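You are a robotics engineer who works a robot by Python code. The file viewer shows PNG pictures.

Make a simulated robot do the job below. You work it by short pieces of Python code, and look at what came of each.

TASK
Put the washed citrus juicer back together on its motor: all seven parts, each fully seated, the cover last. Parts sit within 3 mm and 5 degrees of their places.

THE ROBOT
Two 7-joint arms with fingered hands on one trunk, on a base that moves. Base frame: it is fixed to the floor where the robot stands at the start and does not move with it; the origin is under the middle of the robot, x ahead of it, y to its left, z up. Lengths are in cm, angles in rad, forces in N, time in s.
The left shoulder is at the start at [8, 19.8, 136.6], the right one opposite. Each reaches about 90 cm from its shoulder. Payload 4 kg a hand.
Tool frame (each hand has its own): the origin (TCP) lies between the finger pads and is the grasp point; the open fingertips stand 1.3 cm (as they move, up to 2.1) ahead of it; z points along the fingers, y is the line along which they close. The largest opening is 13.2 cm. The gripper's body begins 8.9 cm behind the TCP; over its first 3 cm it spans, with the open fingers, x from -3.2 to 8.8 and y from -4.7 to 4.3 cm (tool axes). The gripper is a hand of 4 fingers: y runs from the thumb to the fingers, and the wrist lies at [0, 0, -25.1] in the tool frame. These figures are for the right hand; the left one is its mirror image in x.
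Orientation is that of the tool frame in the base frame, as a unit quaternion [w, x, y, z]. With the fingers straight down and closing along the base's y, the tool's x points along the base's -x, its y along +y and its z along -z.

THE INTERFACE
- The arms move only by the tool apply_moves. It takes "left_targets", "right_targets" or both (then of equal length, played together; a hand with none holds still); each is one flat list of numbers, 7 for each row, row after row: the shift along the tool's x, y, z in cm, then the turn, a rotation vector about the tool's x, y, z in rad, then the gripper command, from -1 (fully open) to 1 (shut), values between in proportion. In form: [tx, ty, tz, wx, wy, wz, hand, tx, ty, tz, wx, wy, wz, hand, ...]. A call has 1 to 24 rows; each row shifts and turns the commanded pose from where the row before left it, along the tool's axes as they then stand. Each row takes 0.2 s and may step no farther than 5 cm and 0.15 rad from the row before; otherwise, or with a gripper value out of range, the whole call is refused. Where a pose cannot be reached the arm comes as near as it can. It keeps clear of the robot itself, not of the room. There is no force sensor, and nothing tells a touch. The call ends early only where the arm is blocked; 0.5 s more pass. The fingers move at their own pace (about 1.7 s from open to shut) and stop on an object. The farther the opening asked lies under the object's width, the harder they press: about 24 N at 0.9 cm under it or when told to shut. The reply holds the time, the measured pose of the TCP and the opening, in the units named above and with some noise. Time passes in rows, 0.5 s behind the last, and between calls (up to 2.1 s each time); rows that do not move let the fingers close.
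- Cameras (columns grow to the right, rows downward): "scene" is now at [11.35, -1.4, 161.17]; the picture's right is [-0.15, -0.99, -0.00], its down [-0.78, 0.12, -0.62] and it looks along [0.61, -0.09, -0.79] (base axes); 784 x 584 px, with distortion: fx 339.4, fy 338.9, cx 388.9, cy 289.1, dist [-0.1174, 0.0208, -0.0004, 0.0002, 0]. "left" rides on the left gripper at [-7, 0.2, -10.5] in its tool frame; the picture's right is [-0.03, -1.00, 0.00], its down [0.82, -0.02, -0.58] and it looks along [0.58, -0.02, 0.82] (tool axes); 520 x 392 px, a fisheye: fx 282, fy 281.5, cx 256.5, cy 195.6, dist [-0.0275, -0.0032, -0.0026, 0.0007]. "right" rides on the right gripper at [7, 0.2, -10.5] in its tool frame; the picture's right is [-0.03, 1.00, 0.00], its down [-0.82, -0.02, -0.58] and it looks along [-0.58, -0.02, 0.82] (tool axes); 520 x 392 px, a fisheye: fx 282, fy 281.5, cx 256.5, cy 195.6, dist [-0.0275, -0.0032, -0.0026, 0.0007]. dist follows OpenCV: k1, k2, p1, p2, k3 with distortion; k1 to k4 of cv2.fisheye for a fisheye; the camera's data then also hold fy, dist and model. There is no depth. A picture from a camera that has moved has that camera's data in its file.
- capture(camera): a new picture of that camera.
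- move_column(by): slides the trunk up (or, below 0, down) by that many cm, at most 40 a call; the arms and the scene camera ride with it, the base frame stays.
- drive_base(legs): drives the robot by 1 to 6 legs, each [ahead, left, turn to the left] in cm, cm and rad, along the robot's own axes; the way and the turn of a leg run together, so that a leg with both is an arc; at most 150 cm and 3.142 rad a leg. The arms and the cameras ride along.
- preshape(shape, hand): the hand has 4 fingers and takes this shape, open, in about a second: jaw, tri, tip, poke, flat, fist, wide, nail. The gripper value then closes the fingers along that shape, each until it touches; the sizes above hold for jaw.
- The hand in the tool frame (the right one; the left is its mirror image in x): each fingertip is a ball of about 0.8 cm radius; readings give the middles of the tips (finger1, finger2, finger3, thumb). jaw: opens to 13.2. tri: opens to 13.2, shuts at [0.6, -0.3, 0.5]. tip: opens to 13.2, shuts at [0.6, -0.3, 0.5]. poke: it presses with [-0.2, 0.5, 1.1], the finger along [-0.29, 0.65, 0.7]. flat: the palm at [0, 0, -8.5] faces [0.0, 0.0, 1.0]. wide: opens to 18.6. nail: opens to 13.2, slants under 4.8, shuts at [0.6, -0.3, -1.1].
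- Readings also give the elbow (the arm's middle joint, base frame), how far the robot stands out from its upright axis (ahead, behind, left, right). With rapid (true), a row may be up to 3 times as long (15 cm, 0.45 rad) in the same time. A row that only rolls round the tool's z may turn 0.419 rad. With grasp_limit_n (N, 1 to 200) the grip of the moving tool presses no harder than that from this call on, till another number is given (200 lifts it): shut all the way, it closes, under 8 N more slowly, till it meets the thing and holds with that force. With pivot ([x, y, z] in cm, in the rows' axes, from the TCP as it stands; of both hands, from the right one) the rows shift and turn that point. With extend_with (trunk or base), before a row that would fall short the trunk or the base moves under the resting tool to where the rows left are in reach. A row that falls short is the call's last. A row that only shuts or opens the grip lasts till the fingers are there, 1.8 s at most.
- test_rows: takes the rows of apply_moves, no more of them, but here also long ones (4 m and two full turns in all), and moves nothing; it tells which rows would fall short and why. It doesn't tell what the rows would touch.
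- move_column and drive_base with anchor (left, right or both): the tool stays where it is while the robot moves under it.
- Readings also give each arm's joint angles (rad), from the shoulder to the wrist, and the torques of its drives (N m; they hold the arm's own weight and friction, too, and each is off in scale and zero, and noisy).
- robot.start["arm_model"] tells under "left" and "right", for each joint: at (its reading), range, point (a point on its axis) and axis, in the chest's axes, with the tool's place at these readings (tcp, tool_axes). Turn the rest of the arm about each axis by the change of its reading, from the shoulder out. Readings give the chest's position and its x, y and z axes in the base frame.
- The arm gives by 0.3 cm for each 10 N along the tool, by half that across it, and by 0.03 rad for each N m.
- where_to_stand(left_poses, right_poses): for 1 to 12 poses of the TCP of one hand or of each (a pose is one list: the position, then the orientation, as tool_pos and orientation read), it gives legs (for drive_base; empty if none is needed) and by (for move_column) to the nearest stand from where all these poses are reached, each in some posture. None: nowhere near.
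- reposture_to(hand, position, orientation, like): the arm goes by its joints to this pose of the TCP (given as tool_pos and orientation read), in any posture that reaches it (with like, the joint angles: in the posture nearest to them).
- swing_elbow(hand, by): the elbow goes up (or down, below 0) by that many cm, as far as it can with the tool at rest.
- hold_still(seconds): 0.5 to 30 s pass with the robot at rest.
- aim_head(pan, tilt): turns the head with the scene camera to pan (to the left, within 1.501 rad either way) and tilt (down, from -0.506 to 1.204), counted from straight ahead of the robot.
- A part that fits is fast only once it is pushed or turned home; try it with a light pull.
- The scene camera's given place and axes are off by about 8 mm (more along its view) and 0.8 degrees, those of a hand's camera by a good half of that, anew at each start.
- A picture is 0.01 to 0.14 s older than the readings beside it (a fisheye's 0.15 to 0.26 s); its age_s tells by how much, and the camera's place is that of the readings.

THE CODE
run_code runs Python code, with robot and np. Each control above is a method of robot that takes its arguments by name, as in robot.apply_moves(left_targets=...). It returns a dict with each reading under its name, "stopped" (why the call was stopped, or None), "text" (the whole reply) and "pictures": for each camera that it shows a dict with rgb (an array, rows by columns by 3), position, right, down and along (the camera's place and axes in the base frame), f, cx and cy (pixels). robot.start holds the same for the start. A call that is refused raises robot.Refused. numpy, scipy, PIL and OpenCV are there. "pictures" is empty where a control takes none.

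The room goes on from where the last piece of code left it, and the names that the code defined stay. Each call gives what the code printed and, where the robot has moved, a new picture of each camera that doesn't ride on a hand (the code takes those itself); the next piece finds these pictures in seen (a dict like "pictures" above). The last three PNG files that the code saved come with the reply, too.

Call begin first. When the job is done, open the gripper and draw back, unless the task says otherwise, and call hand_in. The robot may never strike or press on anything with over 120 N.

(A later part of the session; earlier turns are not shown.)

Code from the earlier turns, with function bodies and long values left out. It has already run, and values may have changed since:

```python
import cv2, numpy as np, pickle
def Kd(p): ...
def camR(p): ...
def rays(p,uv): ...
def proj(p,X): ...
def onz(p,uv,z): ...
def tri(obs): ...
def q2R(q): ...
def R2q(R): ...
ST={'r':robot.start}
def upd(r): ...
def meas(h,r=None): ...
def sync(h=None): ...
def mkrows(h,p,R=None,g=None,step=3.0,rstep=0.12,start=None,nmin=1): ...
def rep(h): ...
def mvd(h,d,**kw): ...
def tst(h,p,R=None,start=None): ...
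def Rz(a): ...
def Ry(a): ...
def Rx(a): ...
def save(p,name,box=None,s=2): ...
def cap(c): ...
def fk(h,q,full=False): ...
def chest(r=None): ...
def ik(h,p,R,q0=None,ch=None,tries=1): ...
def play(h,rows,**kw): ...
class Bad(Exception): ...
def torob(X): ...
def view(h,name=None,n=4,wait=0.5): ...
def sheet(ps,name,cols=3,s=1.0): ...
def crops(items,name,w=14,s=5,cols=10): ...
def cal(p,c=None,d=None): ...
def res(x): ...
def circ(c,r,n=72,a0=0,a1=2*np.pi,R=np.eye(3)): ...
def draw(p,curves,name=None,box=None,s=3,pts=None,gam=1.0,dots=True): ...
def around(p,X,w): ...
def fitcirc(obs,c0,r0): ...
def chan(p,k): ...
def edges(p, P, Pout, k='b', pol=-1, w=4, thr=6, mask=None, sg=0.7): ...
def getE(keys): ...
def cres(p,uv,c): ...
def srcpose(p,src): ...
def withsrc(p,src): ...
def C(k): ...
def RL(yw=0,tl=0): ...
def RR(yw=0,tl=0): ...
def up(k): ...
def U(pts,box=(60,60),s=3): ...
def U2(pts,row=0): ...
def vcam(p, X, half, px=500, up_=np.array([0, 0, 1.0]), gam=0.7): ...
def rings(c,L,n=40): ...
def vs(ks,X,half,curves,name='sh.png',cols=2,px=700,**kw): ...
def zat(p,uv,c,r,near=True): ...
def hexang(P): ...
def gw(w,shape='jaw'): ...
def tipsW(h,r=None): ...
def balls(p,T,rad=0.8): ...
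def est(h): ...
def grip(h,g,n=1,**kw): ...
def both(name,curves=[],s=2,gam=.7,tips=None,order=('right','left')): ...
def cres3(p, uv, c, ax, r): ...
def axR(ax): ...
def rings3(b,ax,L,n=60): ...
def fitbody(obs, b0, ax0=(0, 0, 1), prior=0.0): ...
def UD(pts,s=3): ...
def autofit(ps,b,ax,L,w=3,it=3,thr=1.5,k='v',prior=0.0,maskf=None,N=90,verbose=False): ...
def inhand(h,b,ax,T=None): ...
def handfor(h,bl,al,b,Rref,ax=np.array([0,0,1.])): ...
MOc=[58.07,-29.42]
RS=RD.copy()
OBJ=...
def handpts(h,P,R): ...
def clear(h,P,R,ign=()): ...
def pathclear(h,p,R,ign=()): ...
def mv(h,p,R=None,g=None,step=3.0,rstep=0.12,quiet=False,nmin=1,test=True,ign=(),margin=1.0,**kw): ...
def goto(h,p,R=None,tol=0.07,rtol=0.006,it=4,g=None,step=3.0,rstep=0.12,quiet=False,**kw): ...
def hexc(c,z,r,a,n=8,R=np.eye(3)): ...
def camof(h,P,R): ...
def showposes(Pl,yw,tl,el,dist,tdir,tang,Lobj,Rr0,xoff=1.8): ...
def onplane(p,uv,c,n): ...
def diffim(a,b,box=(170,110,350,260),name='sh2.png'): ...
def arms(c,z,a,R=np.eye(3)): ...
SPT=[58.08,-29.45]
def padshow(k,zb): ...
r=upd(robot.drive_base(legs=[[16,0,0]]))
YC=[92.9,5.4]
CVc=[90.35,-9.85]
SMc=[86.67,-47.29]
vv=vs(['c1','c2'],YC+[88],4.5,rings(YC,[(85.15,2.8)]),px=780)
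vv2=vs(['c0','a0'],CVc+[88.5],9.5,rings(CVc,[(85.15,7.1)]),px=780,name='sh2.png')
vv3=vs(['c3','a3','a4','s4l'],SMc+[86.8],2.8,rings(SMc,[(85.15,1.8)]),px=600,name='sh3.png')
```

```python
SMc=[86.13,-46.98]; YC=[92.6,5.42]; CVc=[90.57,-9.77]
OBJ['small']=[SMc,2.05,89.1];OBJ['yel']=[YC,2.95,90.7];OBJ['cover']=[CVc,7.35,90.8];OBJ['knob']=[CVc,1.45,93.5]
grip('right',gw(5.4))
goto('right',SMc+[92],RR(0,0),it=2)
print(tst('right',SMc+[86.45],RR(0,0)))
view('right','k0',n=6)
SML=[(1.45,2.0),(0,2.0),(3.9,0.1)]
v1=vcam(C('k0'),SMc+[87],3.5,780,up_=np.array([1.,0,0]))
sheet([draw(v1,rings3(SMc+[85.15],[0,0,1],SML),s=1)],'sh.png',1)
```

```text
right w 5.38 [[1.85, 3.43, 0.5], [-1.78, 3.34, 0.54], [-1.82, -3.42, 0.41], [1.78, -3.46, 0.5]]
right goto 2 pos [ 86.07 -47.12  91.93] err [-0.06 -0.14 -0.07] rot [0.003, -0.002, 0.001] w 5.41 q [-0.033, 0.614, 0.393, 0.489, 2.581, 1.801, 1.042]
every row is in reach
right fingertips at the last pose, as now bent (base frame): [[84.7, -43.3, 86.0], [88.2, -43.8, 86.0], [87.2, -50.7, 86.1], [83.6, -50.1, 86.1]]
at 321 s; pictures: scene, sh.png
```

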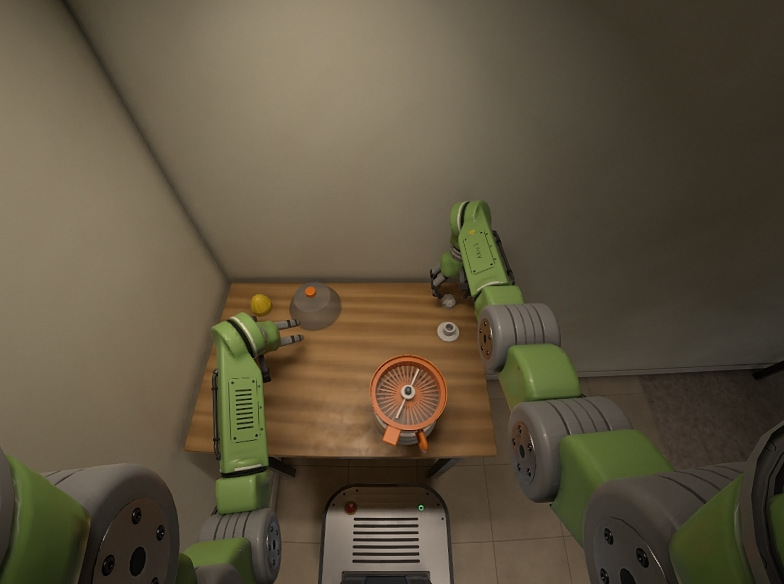

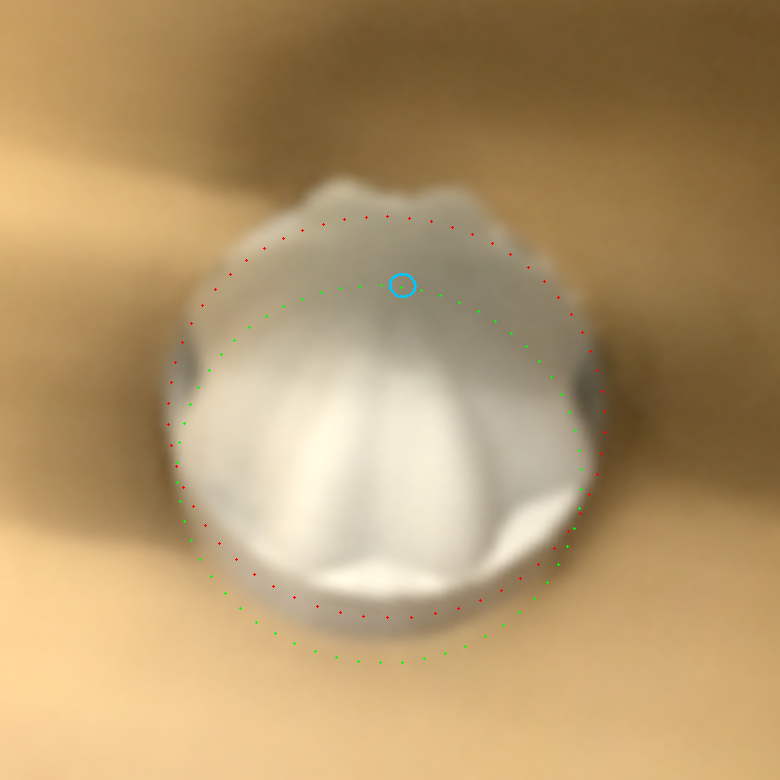

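```python
SMc=[86.24,-46.98]
goto('right',SMc+[86.55],RR(0,0),step=1,ign=('small',),margin=0.0,it=3)
grip('right',gw(3.2),2)
grip('right',1.0,grasp_limit_n=8)
view('right','k1',n=4,wait=1.0); print(ST['r']['right_gripper_width'],ST['r']['right_fingertips'])
mvd('right',[0,0,2],step=0.5,ign=('small','table'))
view('right','k2',n=6,wait=1.0); print(ST['r']['right_gripper_width'],ST['r']['right_fingertips'])
sheet([draw(vcam(C(k),SMc+[z+1.5],4.5,780,up_=np.array([1.,0,0])),rings3(SMc+[z],[0,0,1],SML),s=1) for k,z in (('k1',85.15),('k2',87.15))],'sh.png',2)
```

```text
right goto 3 pos [ 86.22 -46.99  86.5 ] err [-0.02 -0.01 -0.05] rot [-0.003, 0.002, 0.0] w 5.41 q [-0.037, 0.855, 0.052, 0.36, 2.7, 1.506, 1.171]
right w 3.05 [[1.79, 2.45, 0.61], [-1.7, 2.42, 0.5], [-1.78, -2.43, 0.62], [1.87, -2.4, 0.56]]
right w 2.06 [[1.78, 1.93, 0.5], [-1.74, 1.89, 0.52], [-1.78, -1.78, 0.42], [1.79, -1.76, 0.51]]
2.03 [[1.79, 1.87, 0.5], [-1.74, 1.89, 0.52], [-1.78, -1.78, 0.42], [1.91, -1.77, 0.64]]
right t 329.5 pos [ 86.33 -47.11  88.37] err [ 0.11 -0.12 -0.13] roterr [-0.001, -0.002, -0.0] w 2.03 q [-0.035, 0.75, 0.194, 0.417, 2.653, 1.625, 1.122]
2.03 [[1.79, 1.87, 0.5], [-1.74, 1.89, 0.52], [-1.78, -1.78, 0.42], [1.91, -1.77, 0.64]]
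at 331 s; pictures: scene, sh.png
```

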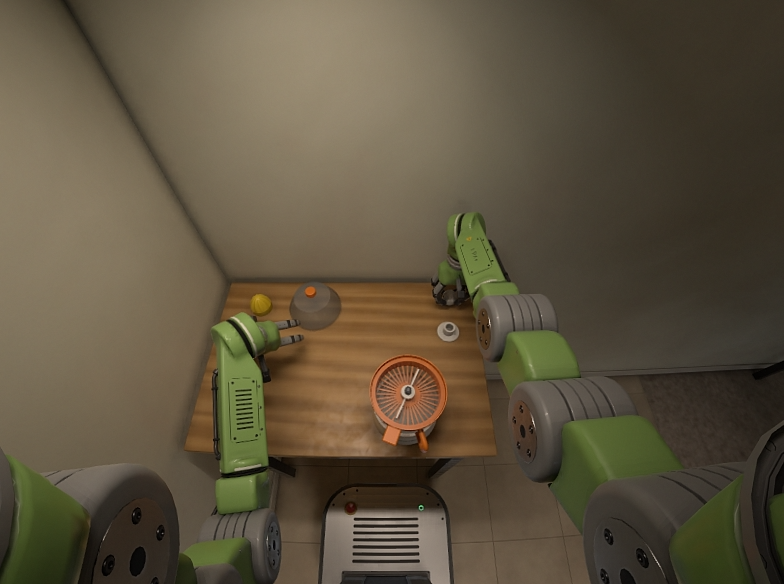

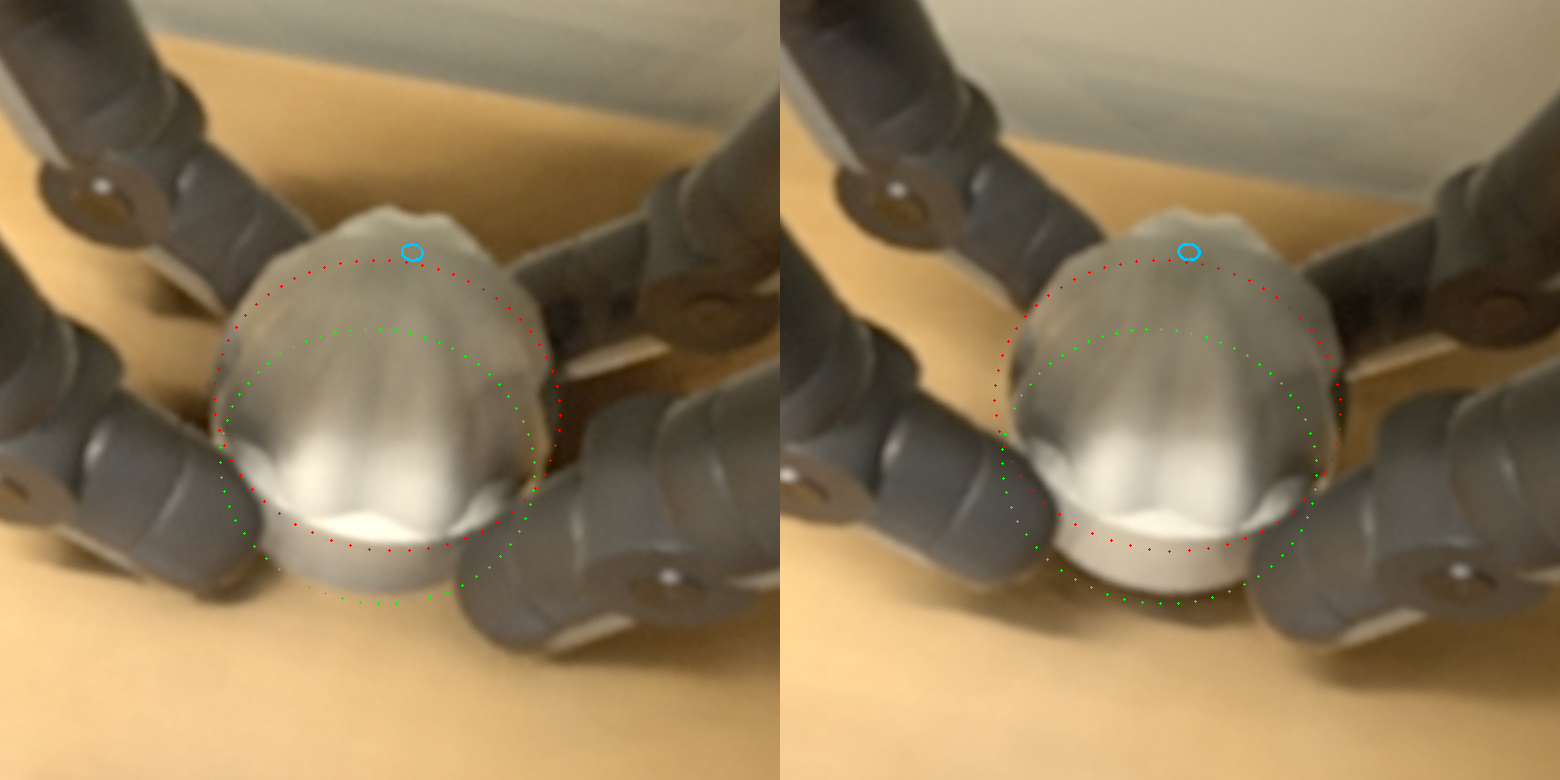

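```python
del OBJ['small']
mv('right',[80,-46,100],RR(0,0),step=2)
mv('right',[78,-45,107],RS)
mv('left',[76,-8,101],RL(-0.4,0.4))
mv('left',[79,-27,99.5],RL(-1.15,0.45))
pl=C(view('left',n=1))
best=[]
for a in (0.7,0.8,0.9,1.0):
  for B in ([78,-35,106.3],[78,-38,107],[76,-38,107]):
    Rr=Rx(a)@RS; Pr=np.array(B)-Rr@[0,0,1.35]; t=tst('right',Pr,Rr); d=pl['position']-B
    print(a,B,np.degrees(np.arccos(Rr[:,2]@d/np.linalg.norm(d))).round(),np.linalg.norm(d).round(),proj(pl,B),clear('right',Pr,Rr),'OK' if 'every' in t else t[42:120])
```

```text
right t 332.4 pos [ 79.92 -46.08 100.08] err [-0.08 -0.08  0.08] roterr [0.006, -0.0, -0.002] w 2.08 q [-0.033, 0.173, 0.897, 0.731, 2.332, 2.26, 0.794]
right t 333.6 pos [ 77.9  -45.06 107.09] err [-0.1  -0.06  0.09] roterr [-0.002, 0.002, -0.006] w 2.07 q [-0.058, 0.056, 1.227, 0.665, 2.126, 2.538, 0.466]
left t 335.4 pos [ 75.96  -7.94 101.29] err [-0.04  0.06  0.29] roterr [0.001, -0.002, 0.004] w 13.17 q [0.105, -0.396, 0.764, 1.714, 2.599, 2.129, 0.396]
left t 337.5 pos [ 78.78 -26.96  99.44] err [-0.22  0.04 -0.06] roterr [-0.004, -0.004, -0.003] w 13.17 q [-0.208, -0.014, 0.642, 1.319, 2.822, 2.039, 0.026]
0.7 [78, -35, 106.3] 50.0 18.0 [[206.53 334.82]] ('other', 5.83) OK
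0.7 [78, -38, 107] 48.0 21.0 [[201.39 343.5 ]] ('other', 8.72) OK
0.7 [76, -38, 107] 48.0 21.0 [[174.17 340.78]] ('other', 8.24) OK
0.8 [78, -35, 106.3] 45.0 18.0 [[206.53 334.82]] ('other', 6.02) OK
0.8 [78, -38, 107] 43.0 21.0 [[201.39 343.5 ]] ('other', 8.91) OK
0.8 [76, -38, 107] 42.0 21.0 [[174.17 340.78]] ('other', 8.45) OK
0.9 [78, -35, 106.3] 39.0 18.0 [[206.53 334.82]] ('other', 6.21)  joint 5 at its end (1 is at the shoulder); short by 0.4 cm and 0.035 rad; ano
0.9 [78, -38, 107] 37.0 21.0 [[201.39 343.5 ]] ('other', 9.1) OK
0.9 [76, -38, 107] 37.0 21.0 [[174.17 340.78]] ('other', 8.64) OK
1.0 [78, -35, 106.3] 33.0 18.0 [[206.53 334.82]] ('other', 6.4)  joint 5 at its end (1 is at the shoulder); short by 1.2 cm and 0.122 rad; ano
1.0 [78, -38, 107] 31.0 21.0 [[201.39 343.5 ]] ('other', 9.29)  joint 5, 6 at its end (1 is at the shoulder); short by 0.4 cm and 0.07 rad; a
1.0 [76, -38, 107] 31.0 21.0 [[174.17 340.78]] ('other', 8.84)  joint 5, 6 at its end (1 is at the shoulder); short by 0.3 cm and 0.052 rad;
at 338 s; pictures: scene
```

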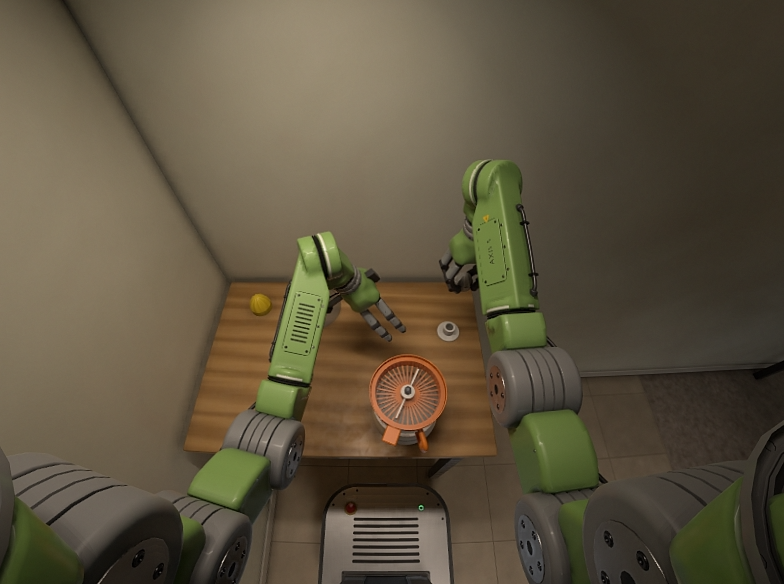

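```python
Rr=Rx(0.85)@RS; B=np.array([78.5,-35,105.7]); Pr=B-Rr@[0,0,1.35]
try: mv('right',Pr,Rr,rstep=0.08)
except Bad as e:
    print(e); Rr=Rx(0.8)@RS; Pr=B-Rr@[0,0,1.35]; mv('right',Pr,Rr,rstep=0.08)
view('right','k3r');view('left','k3l',wait=0,n=12); print(ST['r']['right_fingertips'])
P,R=C('k3r')['T']; B=P+R@[0,0,1.35]
vv=vs(['k3l'],B,3.5,[],px=900,cols=1,gam=0.6)
save(up('k3l'),'sh2.png',s=2)
```

```text
right t 340.9 pos [ 78.45 -36.22 106.84] err [-0.05 -0.21  0.25] roterr [-0.016, 0.002, 0.001] w 2.02 q [0.14, 0.326, 0.529, 1.086, 2.871, 2.733, 0.485]
[[1.79, 1.87, 0.5], [-1.74, 1.89, 0.52], [-1.76, -1.86, 0.51], [1.82, -1.79, 0.46]]
at 341 s; pictures: scene, sh.png, sh2.png
```

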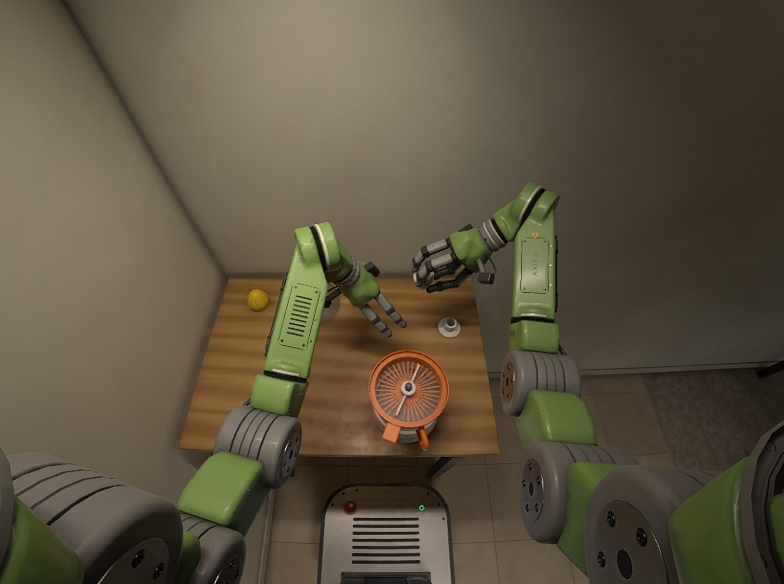

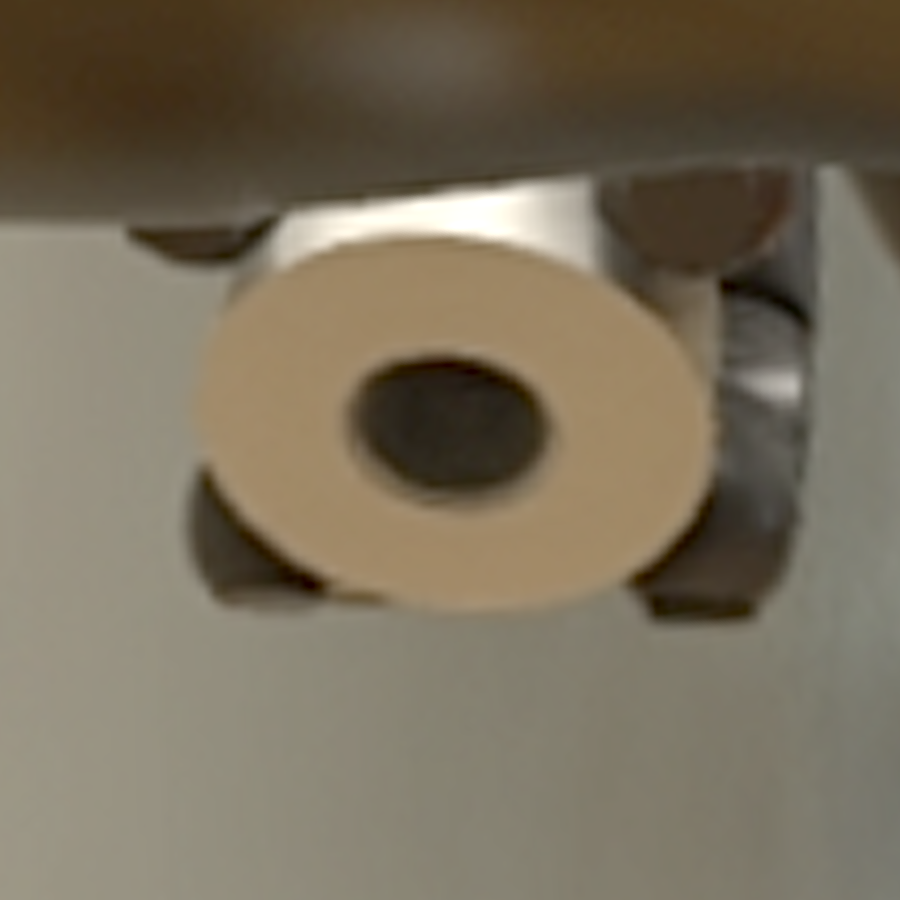

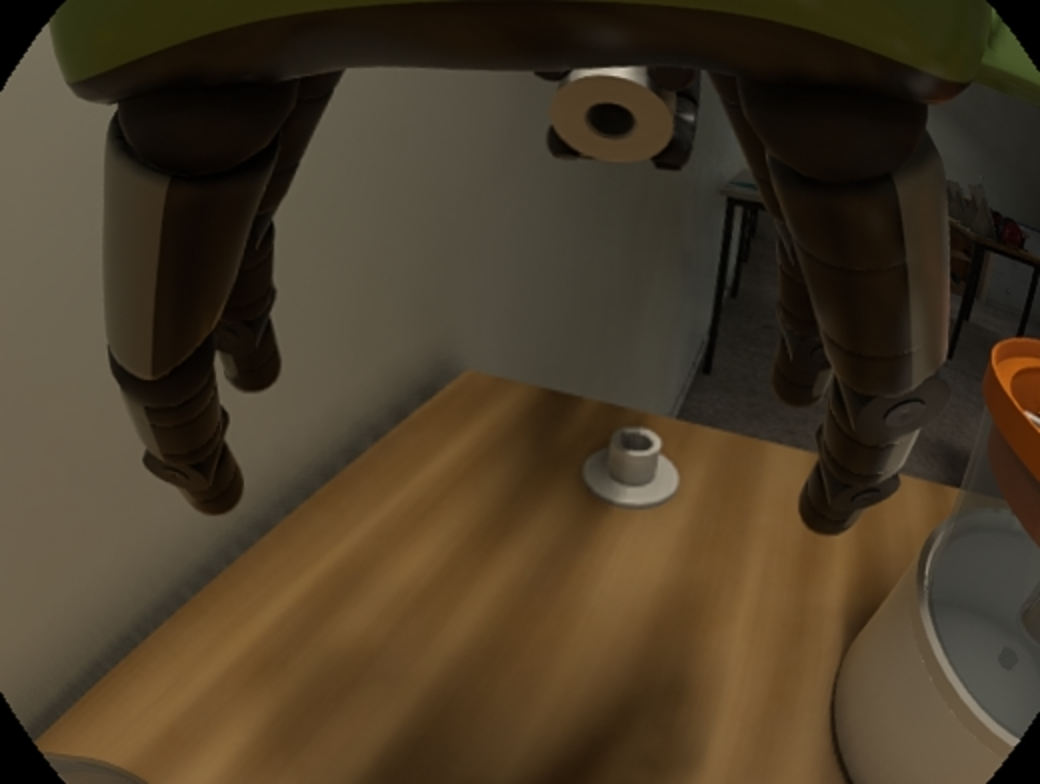

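```python
bb,aa,e=fitbody([(vv[0],[(196,400),(410,233),(715,435),(490,612),(600,275),(300,575),(265,275),(650,570)],0,2.0)],B,(-R[:,2]/-R[2,2]),prior=200) ; print(inhand('right',bb,aa,(P,R)),e)
mv('right',[78,-45,106],RR(0,0),rstep=0.08)
mv('left',[72,-10,102],RL(-1.1,0.4))
mv('left',[62,-13,100.5],RL(-1.35,0.42))
OBJ['asp']=[MOc,0.8,101.8]
mv('right',[62,-34,105.5],RR(0,0))
goto('right',SPT+[104.0],RR(0,0),step=1.5,ign=('asp',))
view('right','k4r',n=6);view('left','k4l',wait=0,n=6); print(ST['r']['right_fingertips'])
P,R=C('k4r')['T']; b=P+R@[0,0,1.35]; print(b)
cv=rings3(b,-R[:,2],SML,40)+[hexc(SPT,101.45,0.69,-5,3),circ(SPT+[100.1],1.41,30)]
v1=vcam(C('k4r'),SPT+[103],5,780,up_=np.array([1.,0,0]));v2=vcam(C('k4l'),SPT+[102.5],5,780)
sheet([draw(v1,cv,s=1),draw(v2,cv,s=1)],'sh.png',2)
```

```text
(array([0.17, 0.79, 2.06]), array([ 0.  ,  0.05, -1.  ])) 1.6389573058259848
right t 344.8 pos [ 77.86 -45.45 106.24] err [-0.14 -0.45  0.24] roterr [-0.018, 0.003, -0.0] w 2.04 q [-0.058, 0.08, 1.101, 0.794, 2.056, 2.606, 0.555]
left t 346.6 pos [ 71.83 -10.21 102.05] err [-0.17 -0.21  0.05] roterr [-0.007, -0.005, -0.003] w 13.17 q [0.173, -0.456, 0.937, 1.574, 2.618, 2.433, -0.476]
left t 348.0 pos [ 61.9  -13.26 100.49] err [-0.1  -0.26 -0.01] roterr [0.004, 0.001, 0.002] w 13.17 q [0.086, -0.737, 0.939, 1.791, 2.641, 2.438, -0.641]
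right t 350.7 pos [ 61.91 -34.45 105.69] err [-0.09 -0.45  0.19] roterr [-0.018, 0.003, -0.0] w 2.05 q [-0.349, -0.712, 1.484, 1.243, 1.965, 2.714, 0.756]
right goto 3 pos [ 58.15 -29.45 104.02] err [0.07 0.   0.02] rot [-0.005, -0.001, -0.002] w 2.0 q [-0.532, -0.787, 1.405, 1.379, 2.026, 2.656, 0.993]
[[1.79, 1.87, 0.5], [-1.8, 1.93, 0.54], [-1.76, -1.86, 0.51], [1.86, -1.72, 0.5]]
[ 58.14 -29.46 102.66]
at 354 s; pictures: scene, sh.png
```

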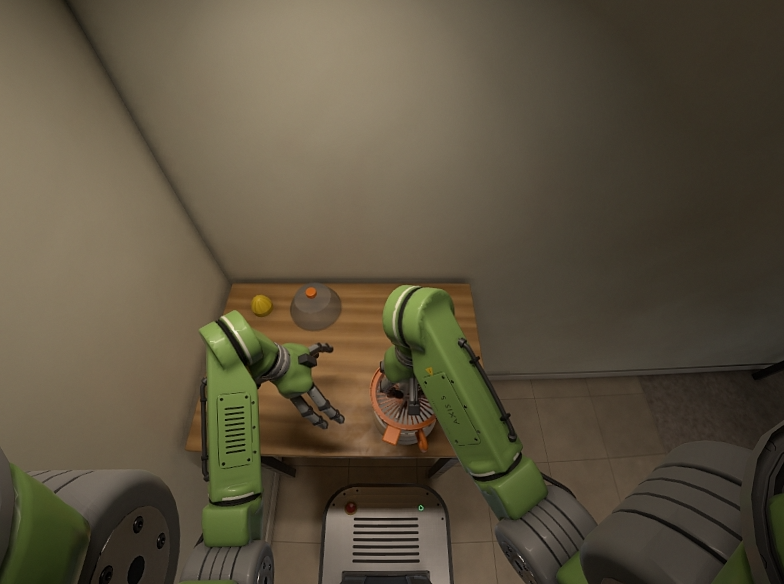

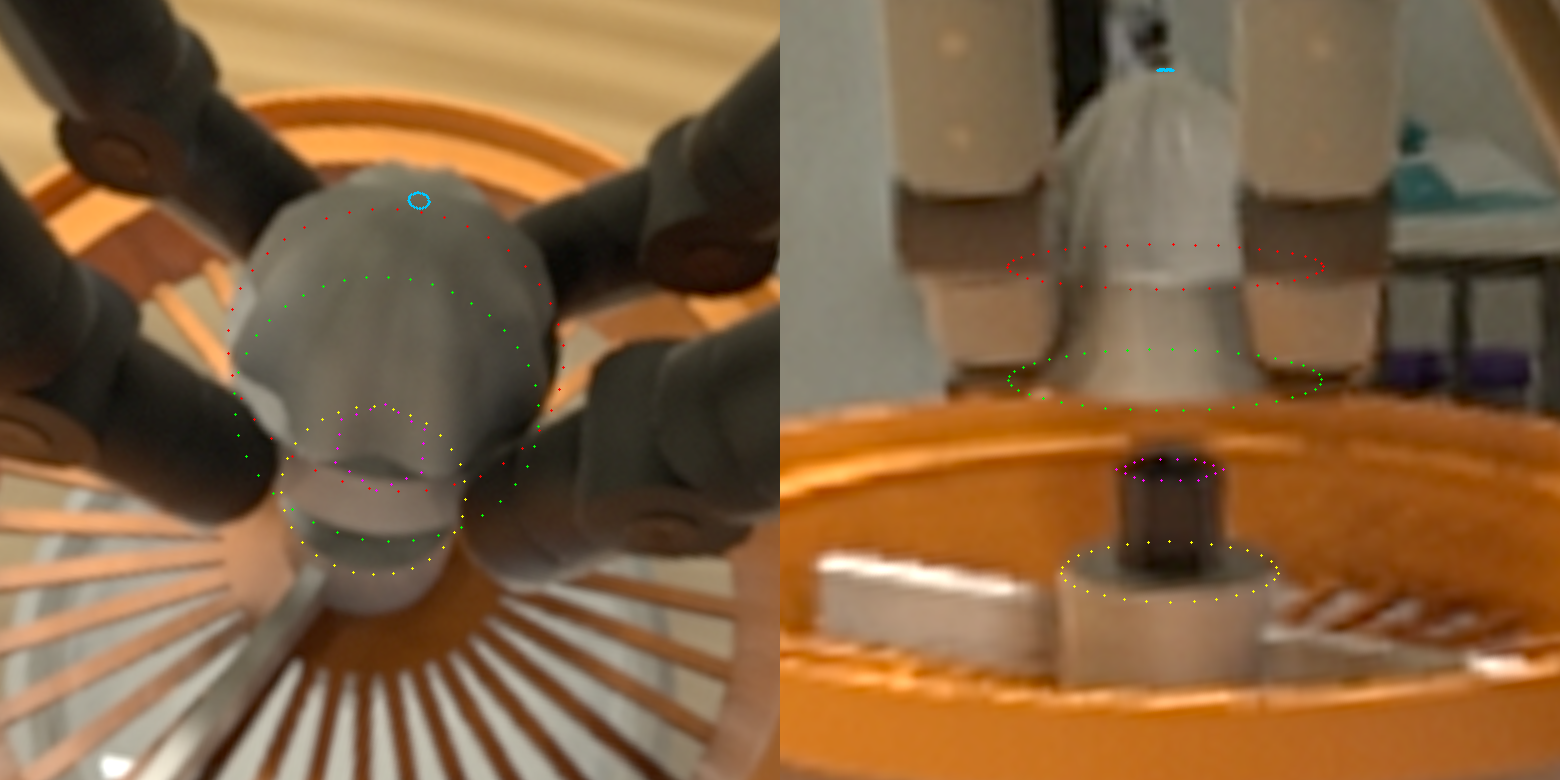

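```python
mvd('right',[-0.1,0,-0.6],step=0.3,ign=('asp','mot')); print(ST['r']['right_joint torques'])
for dz in (-0.9,-0.7,-0.4):
    mvd('right',[0,0,dz],step=0.2,ign=('asp','mot')); print(ST['r']['right_joint torques'],ST['r']['right_fingertips'])
view('right','k5r',n=6);view('left','k5l',wait=0,n=6)
cv=rings3(SPT+[100.1],[0,0,1],SML,40)+[circ(SPT+[100.1],1.41,30)]
v1=vcam(C('k5r'),SPT+[101],5,780,up_=np.array([1.,0,0]));v2=vcam(C('k5l'),SPT+[101.5],5,780)
sheet([draw(v1,cv,s=1),draw(v2,cv,s=1)],'sh.png',2)
diffim('k4r','k5r')
```

```text
right t 355.2 pos [ 58.12 -29.46 103.36] err [ 0.07 -0.01 -0.06] roterr [-0.001, -0.0, -0.002] w 2.0 q [-0.531, -0.778, 1.374, 1.395, 2.04, 2.639, 1.007]
[-0.21, 5.36, 10.05, 5.45, -0.05, 0.09, 0.15]
right t 356.7 pos [ 58.02 -29.5  102.54] err [-0.03 -0.05  0.02] roterr [-0.001, -0.0, -0.002] w 2.0 q [-0.529, -0.754, 1.323, 1.408, 2.066, 2.609, 1.03]
[-0.25, 5.13, 10.08, 5.41, -0.1, 0.06, 0.14] [[1.79, 1.87, 0.5], [-1.8, 1.93, 0.54], [-1.76, -1.86, 0.51], [1.86, -1.72, 0.5]]
right t 358.0 pos [ 58.25 -29.35 101.76] err [ 0.2   0.1  -0.06] roterr [-0.001, 0.002, -0.002] w 1.99 q [-0.531, -0.737, 1.286, 1.419, 2.084, 2.587, 1.051]
[0.01, 5.15, 9.88, 5.51, -0.1, -0.01, 0.17] [[1.79, 1.87, 0.5], [-1.8, 1.93, 0.54], [-1.76, -1.86, 0.51], [1.86, -1.72, 0.5]]
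right t 359.1 pos [ 58.19 -29.41 101.49] err [0.14 0.04 0.07] roterr [-0.001, -0.0, -0.002] w 2.0 q [-0.529, -0.733, 1.274, 1.422, 2.091, 2.58, 1.056]
[-0.53, 4.84, 8.69, 4.46, -0.24, -0.06, 0.23] [[1.79, 1.87, 0.5], [-1.8, 1.93, 0.54], [-1.76, -1.86, 0.51], [1.86, -1.72, 0.5]]
at 360 s; pictures: scene, sh.png, sh2.png
```

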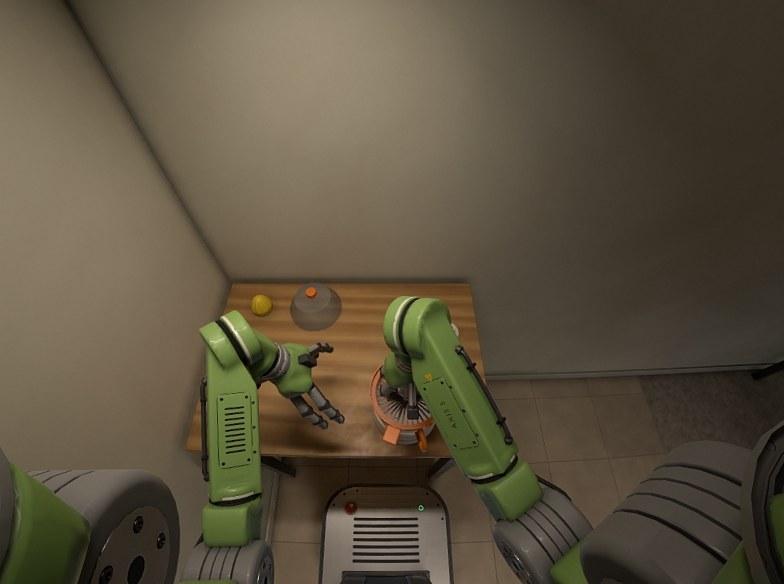

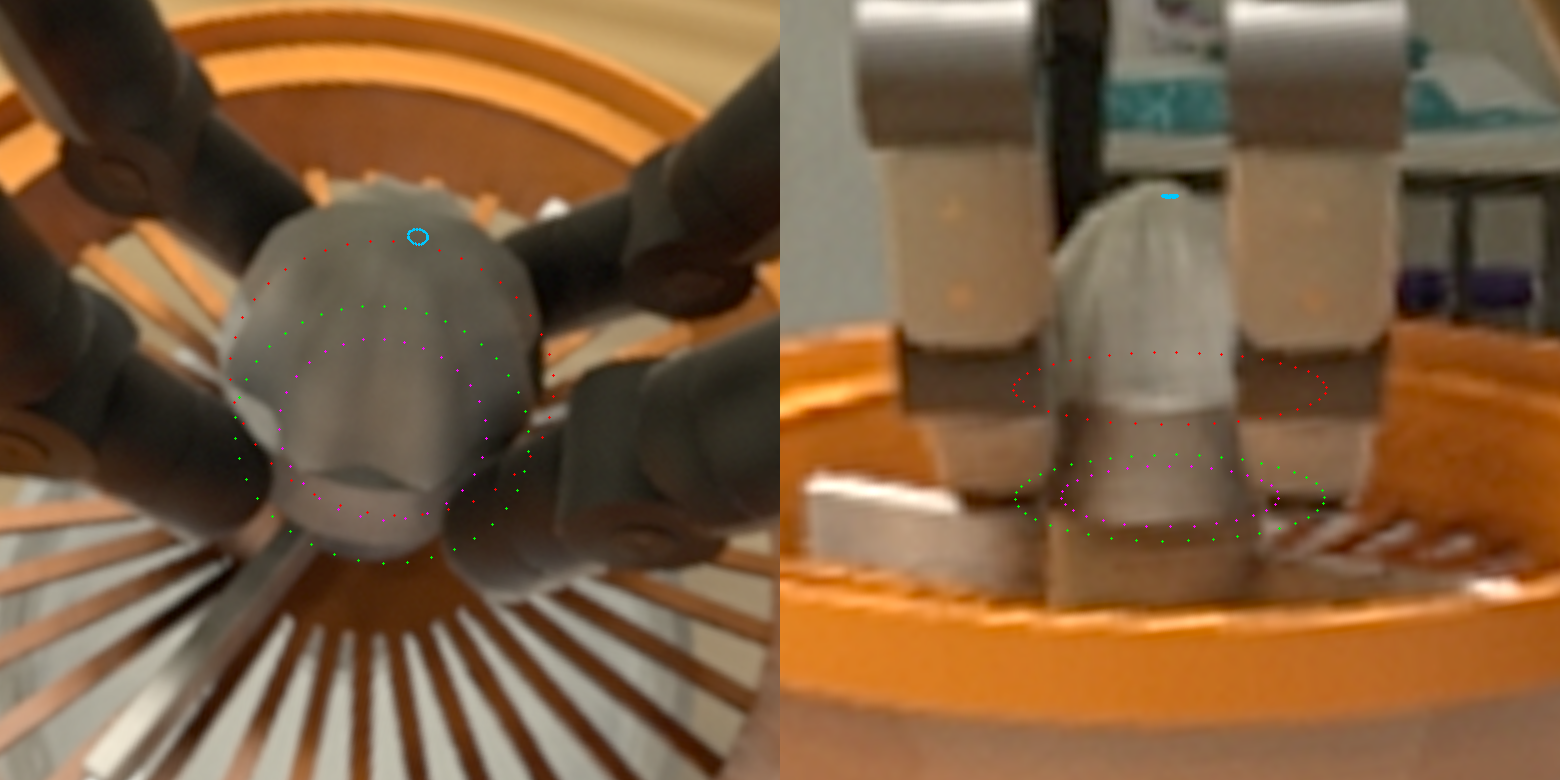

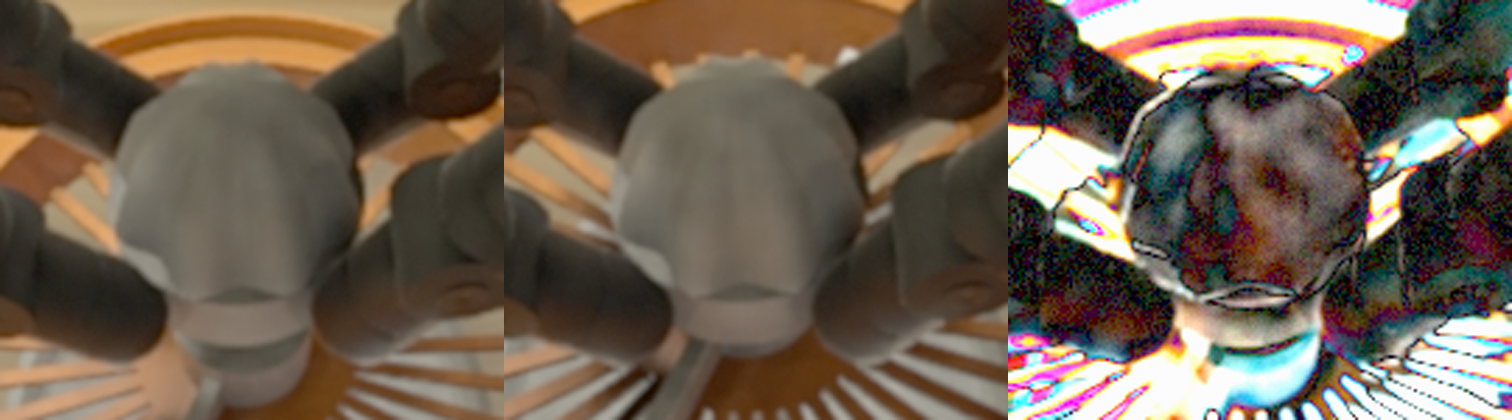

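```python
mvd('right',[-0.08,0,-0.15],ign=('asp','mot')); print(ST['r']['right_joint torques'])
view('left','k5bl',n=6)
play('right',[[0,0,0,0,0,0,gw(w)] for w in (1.6,2.2,2.8,3.5,5)]); print(ST['r']['right_gripper_width'],ST['r']['right_fingertips'])
mvd('right',[0,0,5.2],step=1,ign=('asp','mot'),grasp_limit_n=200)
OBJ['asp']=[MOc,2.05,104.2]
view('right','k6r',n=6);view('left','k6l',wait=0,n=8)
v1=vcam(C('k5bl'),SPT+[101.5],4,780);v2=vcam(C('k6l'),SPT+[101.5],4,780)
cv=rings3(SPT+[100.1],[0,0,1],SML,40)+[circ(SPT+[98.25],1.41,30),arms(SPT,99.42,np.radians(-35.3))]
sheet([draw(v1,cv,s=1),draw(v2,cv,s=1)],'sh.png',2)
```

```text
right t 360.3 pos [ 58.14 -29.4  101.45] err [0.17 0.05 0.18] roterr [0.003, -0.003, 0.0] w 2.08 q [-0.529, -0.733, 1.269, 1.429, 2.094, 2.576, 1.059]
[0.13, 3.2, 7.13, 3.87, -0.19, -0.17, 0.14]
5.0 [[1.78, 3.33, 0.52], [-1.8, 3.31, 0.51], [-1.83, -3.28, 0.51], [1.91, -3.27, 0.42]]
right t 364.4 pos [ 58.11 -29.6  106.27] err [ 0.14 -0.15 -0.2 ] roterr [0.001, 0.002, -0.002] w 5.01 q [-0.527, -0.846, 1.545, 1.33, 1.948, 2.747, 0.911]
at 365 s; pictures: scene, sh.png
```

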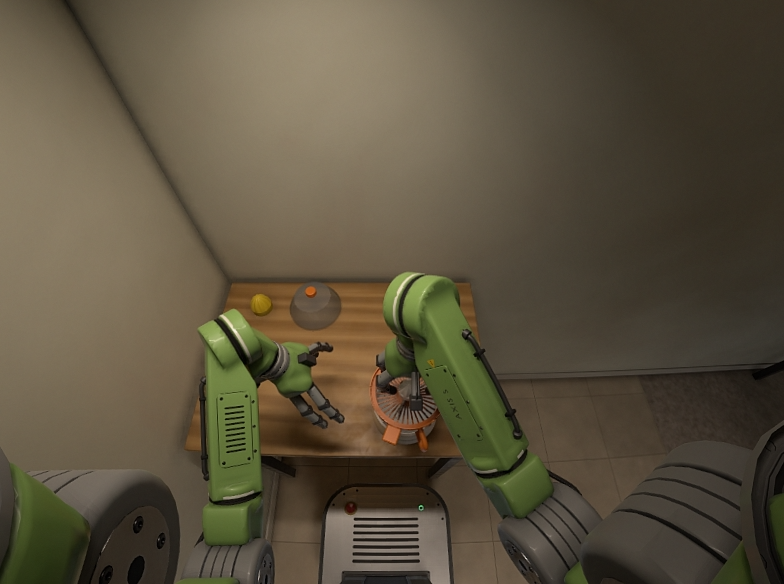

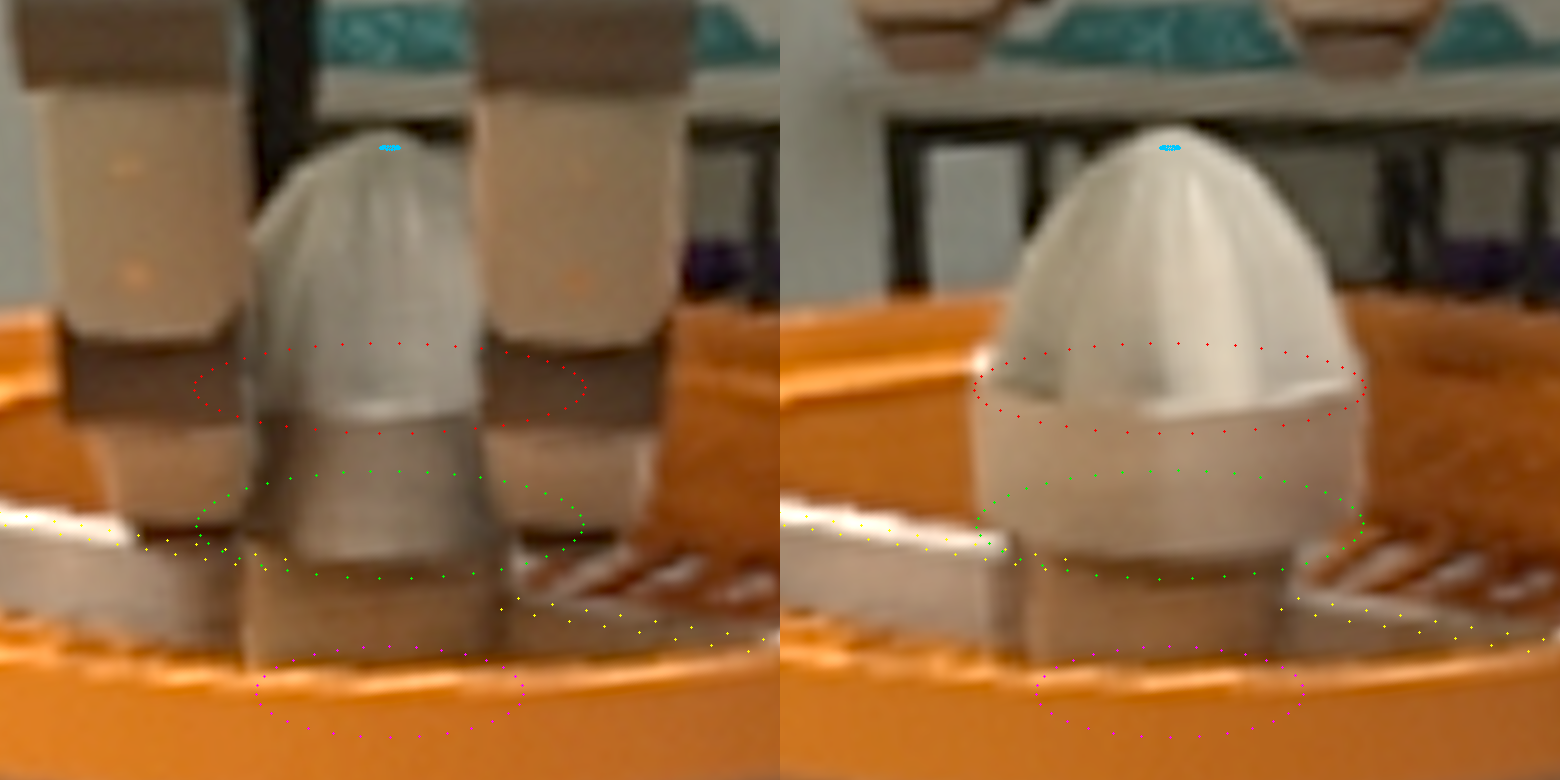

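```python
goto('right',[58.1,-29.44,101.6],RR(0,0),step=1,ign=('asp','mot'),it=2)
grip('right',gw(3.0),2); grip('right',1.0,grasp_limit_n=20)
upd(robot.hold_still(seconds=0.7)); print(ST['r']['right_joint torques'])
view('left','k7l',wait=0,n=6)
for i in range(4):
    mvd('right',[0,0,-0.2],step=0.1,ign=('asp','mot')); print(ST['r']['right_joint torques'],ST['r']['right_fingertips'])
view('left','k8l',wait=0,n=6)
v1=vcam(C('k7l'),SPT+[101.5],4,780);v2=vcam(C('k8l'),SPT+[101.5],4,780)
sheet([draw(v1,cv,s=1),draw(v2,cv,s=1)],'sh.png',2)
```

```text
right goto 2 pos [ 58.1  -29.29 101.68] err [0.   0.15 0.08] rot [0.004, 0.0, 0.007] w 5.01 q [-0.529, -0.731, 1.281, 1.435, 2.068, 2.616, 1.019]
right w 3.07 [[1.79, 2.32, 0.5], [-1.77, 2.31, 0.59], [-1.8, -2.32, 0.44], [1.87, -2.31, 0.56]]
right w 2.26 [[1.82, 1.73, 0.34], [-1.79, 1.82, 0.35], [-1.8, -1.73, 0.48], [1.94, -1.65, 0.38]]
[-0.11, 5.7, 9.82, 5.49, 0.03, 0.05, 0.14]
right t 370.8 pos [ 58.16 -29.26 101.57] err [0.06 0.03 0.09] roterr [-0.003, -0.004, -0.007] w 2.25 q [-0.531, -0.724, 1.269, 1.436, 2.07, 2.611, 1.03]
[-0.15, 4.46, 8.98, 4.74, -0.1, -0.04, 0.11] [[1.79, 1.7, 0.42], [-1.79, 1.82, 0.35], [-1.8, -1.81, 0.44], [1.94, -1.65, 0.38]]
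right t 371.7 pos [ 58.17 -29.29 101.52] err [0.07 0.   0.24] roterr [-0.001, -0.007, -0.007] w 2.29 q [-0.527, -0.721, 1.264, 1.44, 2.075, 2.606, 1.031]
[0.69, 3.78, 7.36, 3.75, -0.15, -0.19, 0.12] [[1.79, 1.7, 0.42], [-1.79, 1.82, 0.35], [-1.74, -1.74, 0.37], [1.93, -1.61, 0.37]]
right t 372.4 pos [ 58.26 -29.38 101.55] err [ 0.16 -0.09  0.47] roterr [-0.001, -0.007, -0.007] w 2.32 q [-0.529, -0.723, 1.26, 1.443, 2.075, 2.604, 1.033]
[-0.59, 2.87, 5.9, 3.24, -0.03, -0.25, 0.19] [[1.79, 1.7, 0.42], [-1.79, 1.82, 0.35], [-1.74, -1.74, 0.37], [1.93, -1.61, 0.37]]
right t 373.4 pos [ 58.3  -29.34 101.53] err [ 0.2  -0.05  0.65] roterr [-0.001, -0.005, -0.007] w 2.35 q [-0.529, -0.717, 1.257, 1.443, 2.079, 2.602, 1.035]
[0.33, 1.59, 5.01, 2.24, -0.19, -0.21, 0.1] [[1.79, 1.7, 0.42], [-1.79, 1.82, 0.35], [-1.74, -1.74, 0.37], [1.93, -1.61, 0.37]]
at 373 s; pictures: scene, sh.png
```

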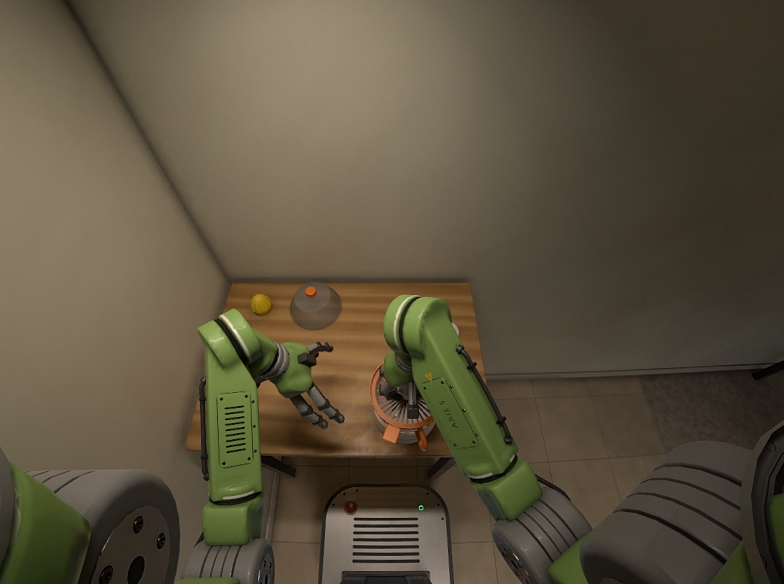

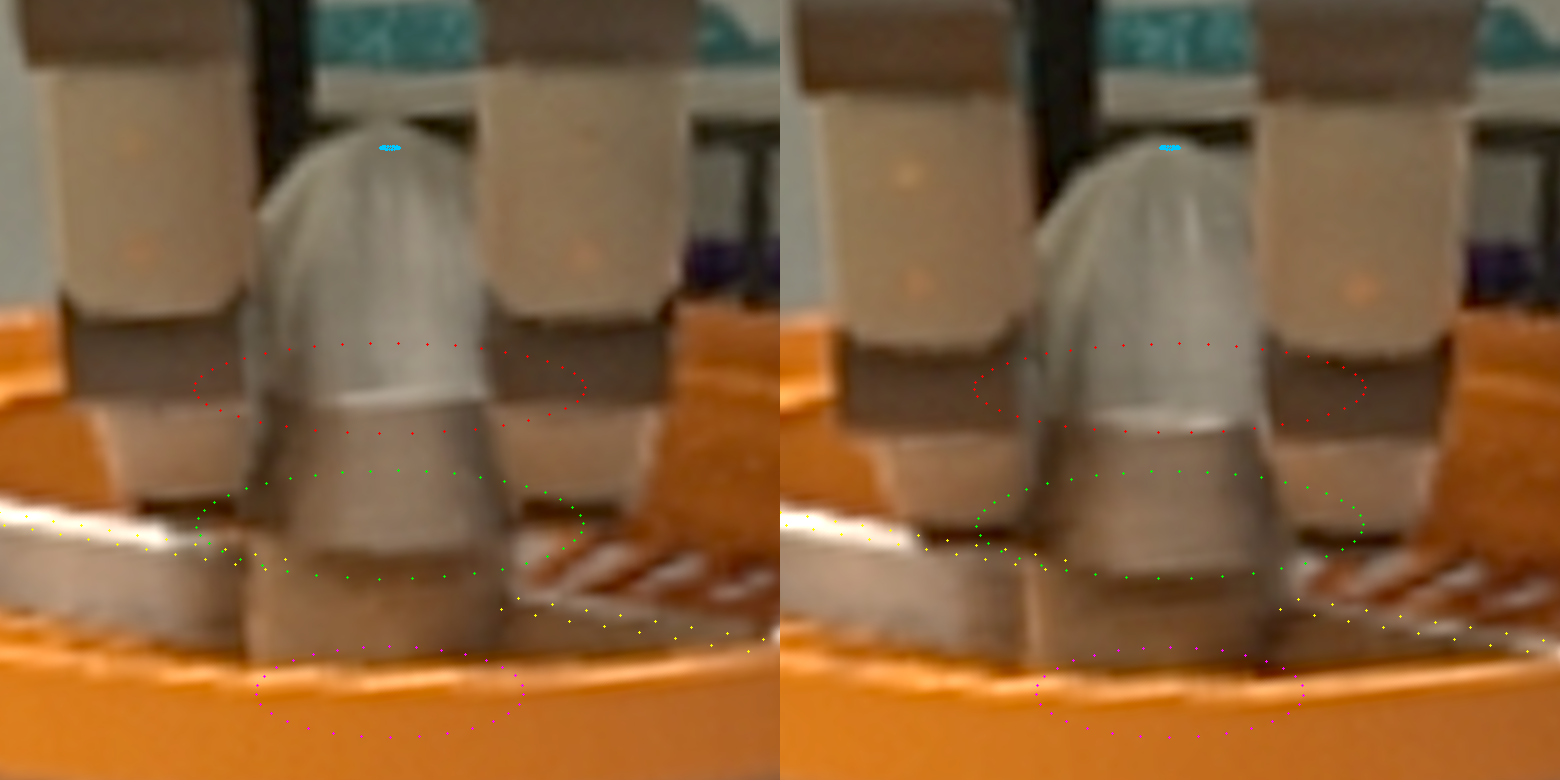

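```python
for i in range(2):
    mvd('right',[0,0,-0.2],step=0.1,ign=('asp','mot')); print(ST['r']['right_joint torques'],ST['r']['right_fingertips'])
view('left','k9l',wait=0,n=6)
mvd('right',[0,-0.05,0.95],step=0.2,ign=('asp','mot')); print(ST['r']['right_joint torques'])
play('right',[[0,0,0,0,0,0,gw(w)] for w in (1.6,2.2,2.8,3.5,5)]); print(ST['r']['right_gripper_width'],ST['r']['right_fingertips'])
mvd('right',[0,0,5.0],step=1,ign=('asp','mot'),grasp_limit_n=200)
view('right','k10r',n=6);view('left','k10l',wait=0,n=8)
sheet([draw(vcam(C(k),SPT+[101.5],4,520),cv,s=1) for k in ('k6l','k9l','k10l')],'sh.png',3)
```

```text
right t 374.1 pos [ 58.17 -29.23 101.5 ] err [0.07 0.06 0.82] roterr [-0.001, -0.005, -0.007] w 2.35 q [-0.527, -0.716, 1.255, 1.442, 2.079, 2.601, 1.035]
[0.58, 1.42, 4.38, 1.81, -0.21, -0.33, 0.11] [[1.79, 1.7, 0.42], [-1.79, 1.82, 0.35], [-1.74, -1.74, 0.37], [1.93, -1.61, 0.37]]
right t 374.9 pos [ 58.26 -29.29 101.31] err [0.16 0.   0.83] roterr [0.001, -0.009, -0.009] w 2.37 q [-0.527, -0.71, 1.248, 1.443, 2.082, 2.597, 1.038]
[0.12, -0.83, 2.06, 0.29, -0.01, -0.35, 0.11] [[1.79, 1.7, 0.42], [-1.79, 1.82, 0.35], [-1.74, -1.74, 0.37], [1.93, -1.61, 0.37]]
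right t 376.0 pos [ 58.22 -29.36 101.45] err [ 0.12 -0.02  0.02] roterr [-0.001, -0.003, -0.005] w 2.37 q [-0.527, -0.724, 1.264, 1.442, 2.07, 2.611, 1.026]
[0.67, 4.14, 8.82, 4.69, -0.27, 0.01, 0.09]
5.02 [[1.77, 3.2, 0.47], [-1.76, 3.19, 0.51], [-1.78, -3.33, 0.5], [1.83, -3.21, 0.48]]
right t 379.7 pos [ 58.17 -29.34 106.42] err [ 0.07  0.   -0.01] roterr [-0.001, -0.003, -0.005] w 5.04 q [-0.531, -0.827, 1.527, 1.339, 1.934, 2.768, 0.894]
at 380 s; pictures: scene, sh.png
```

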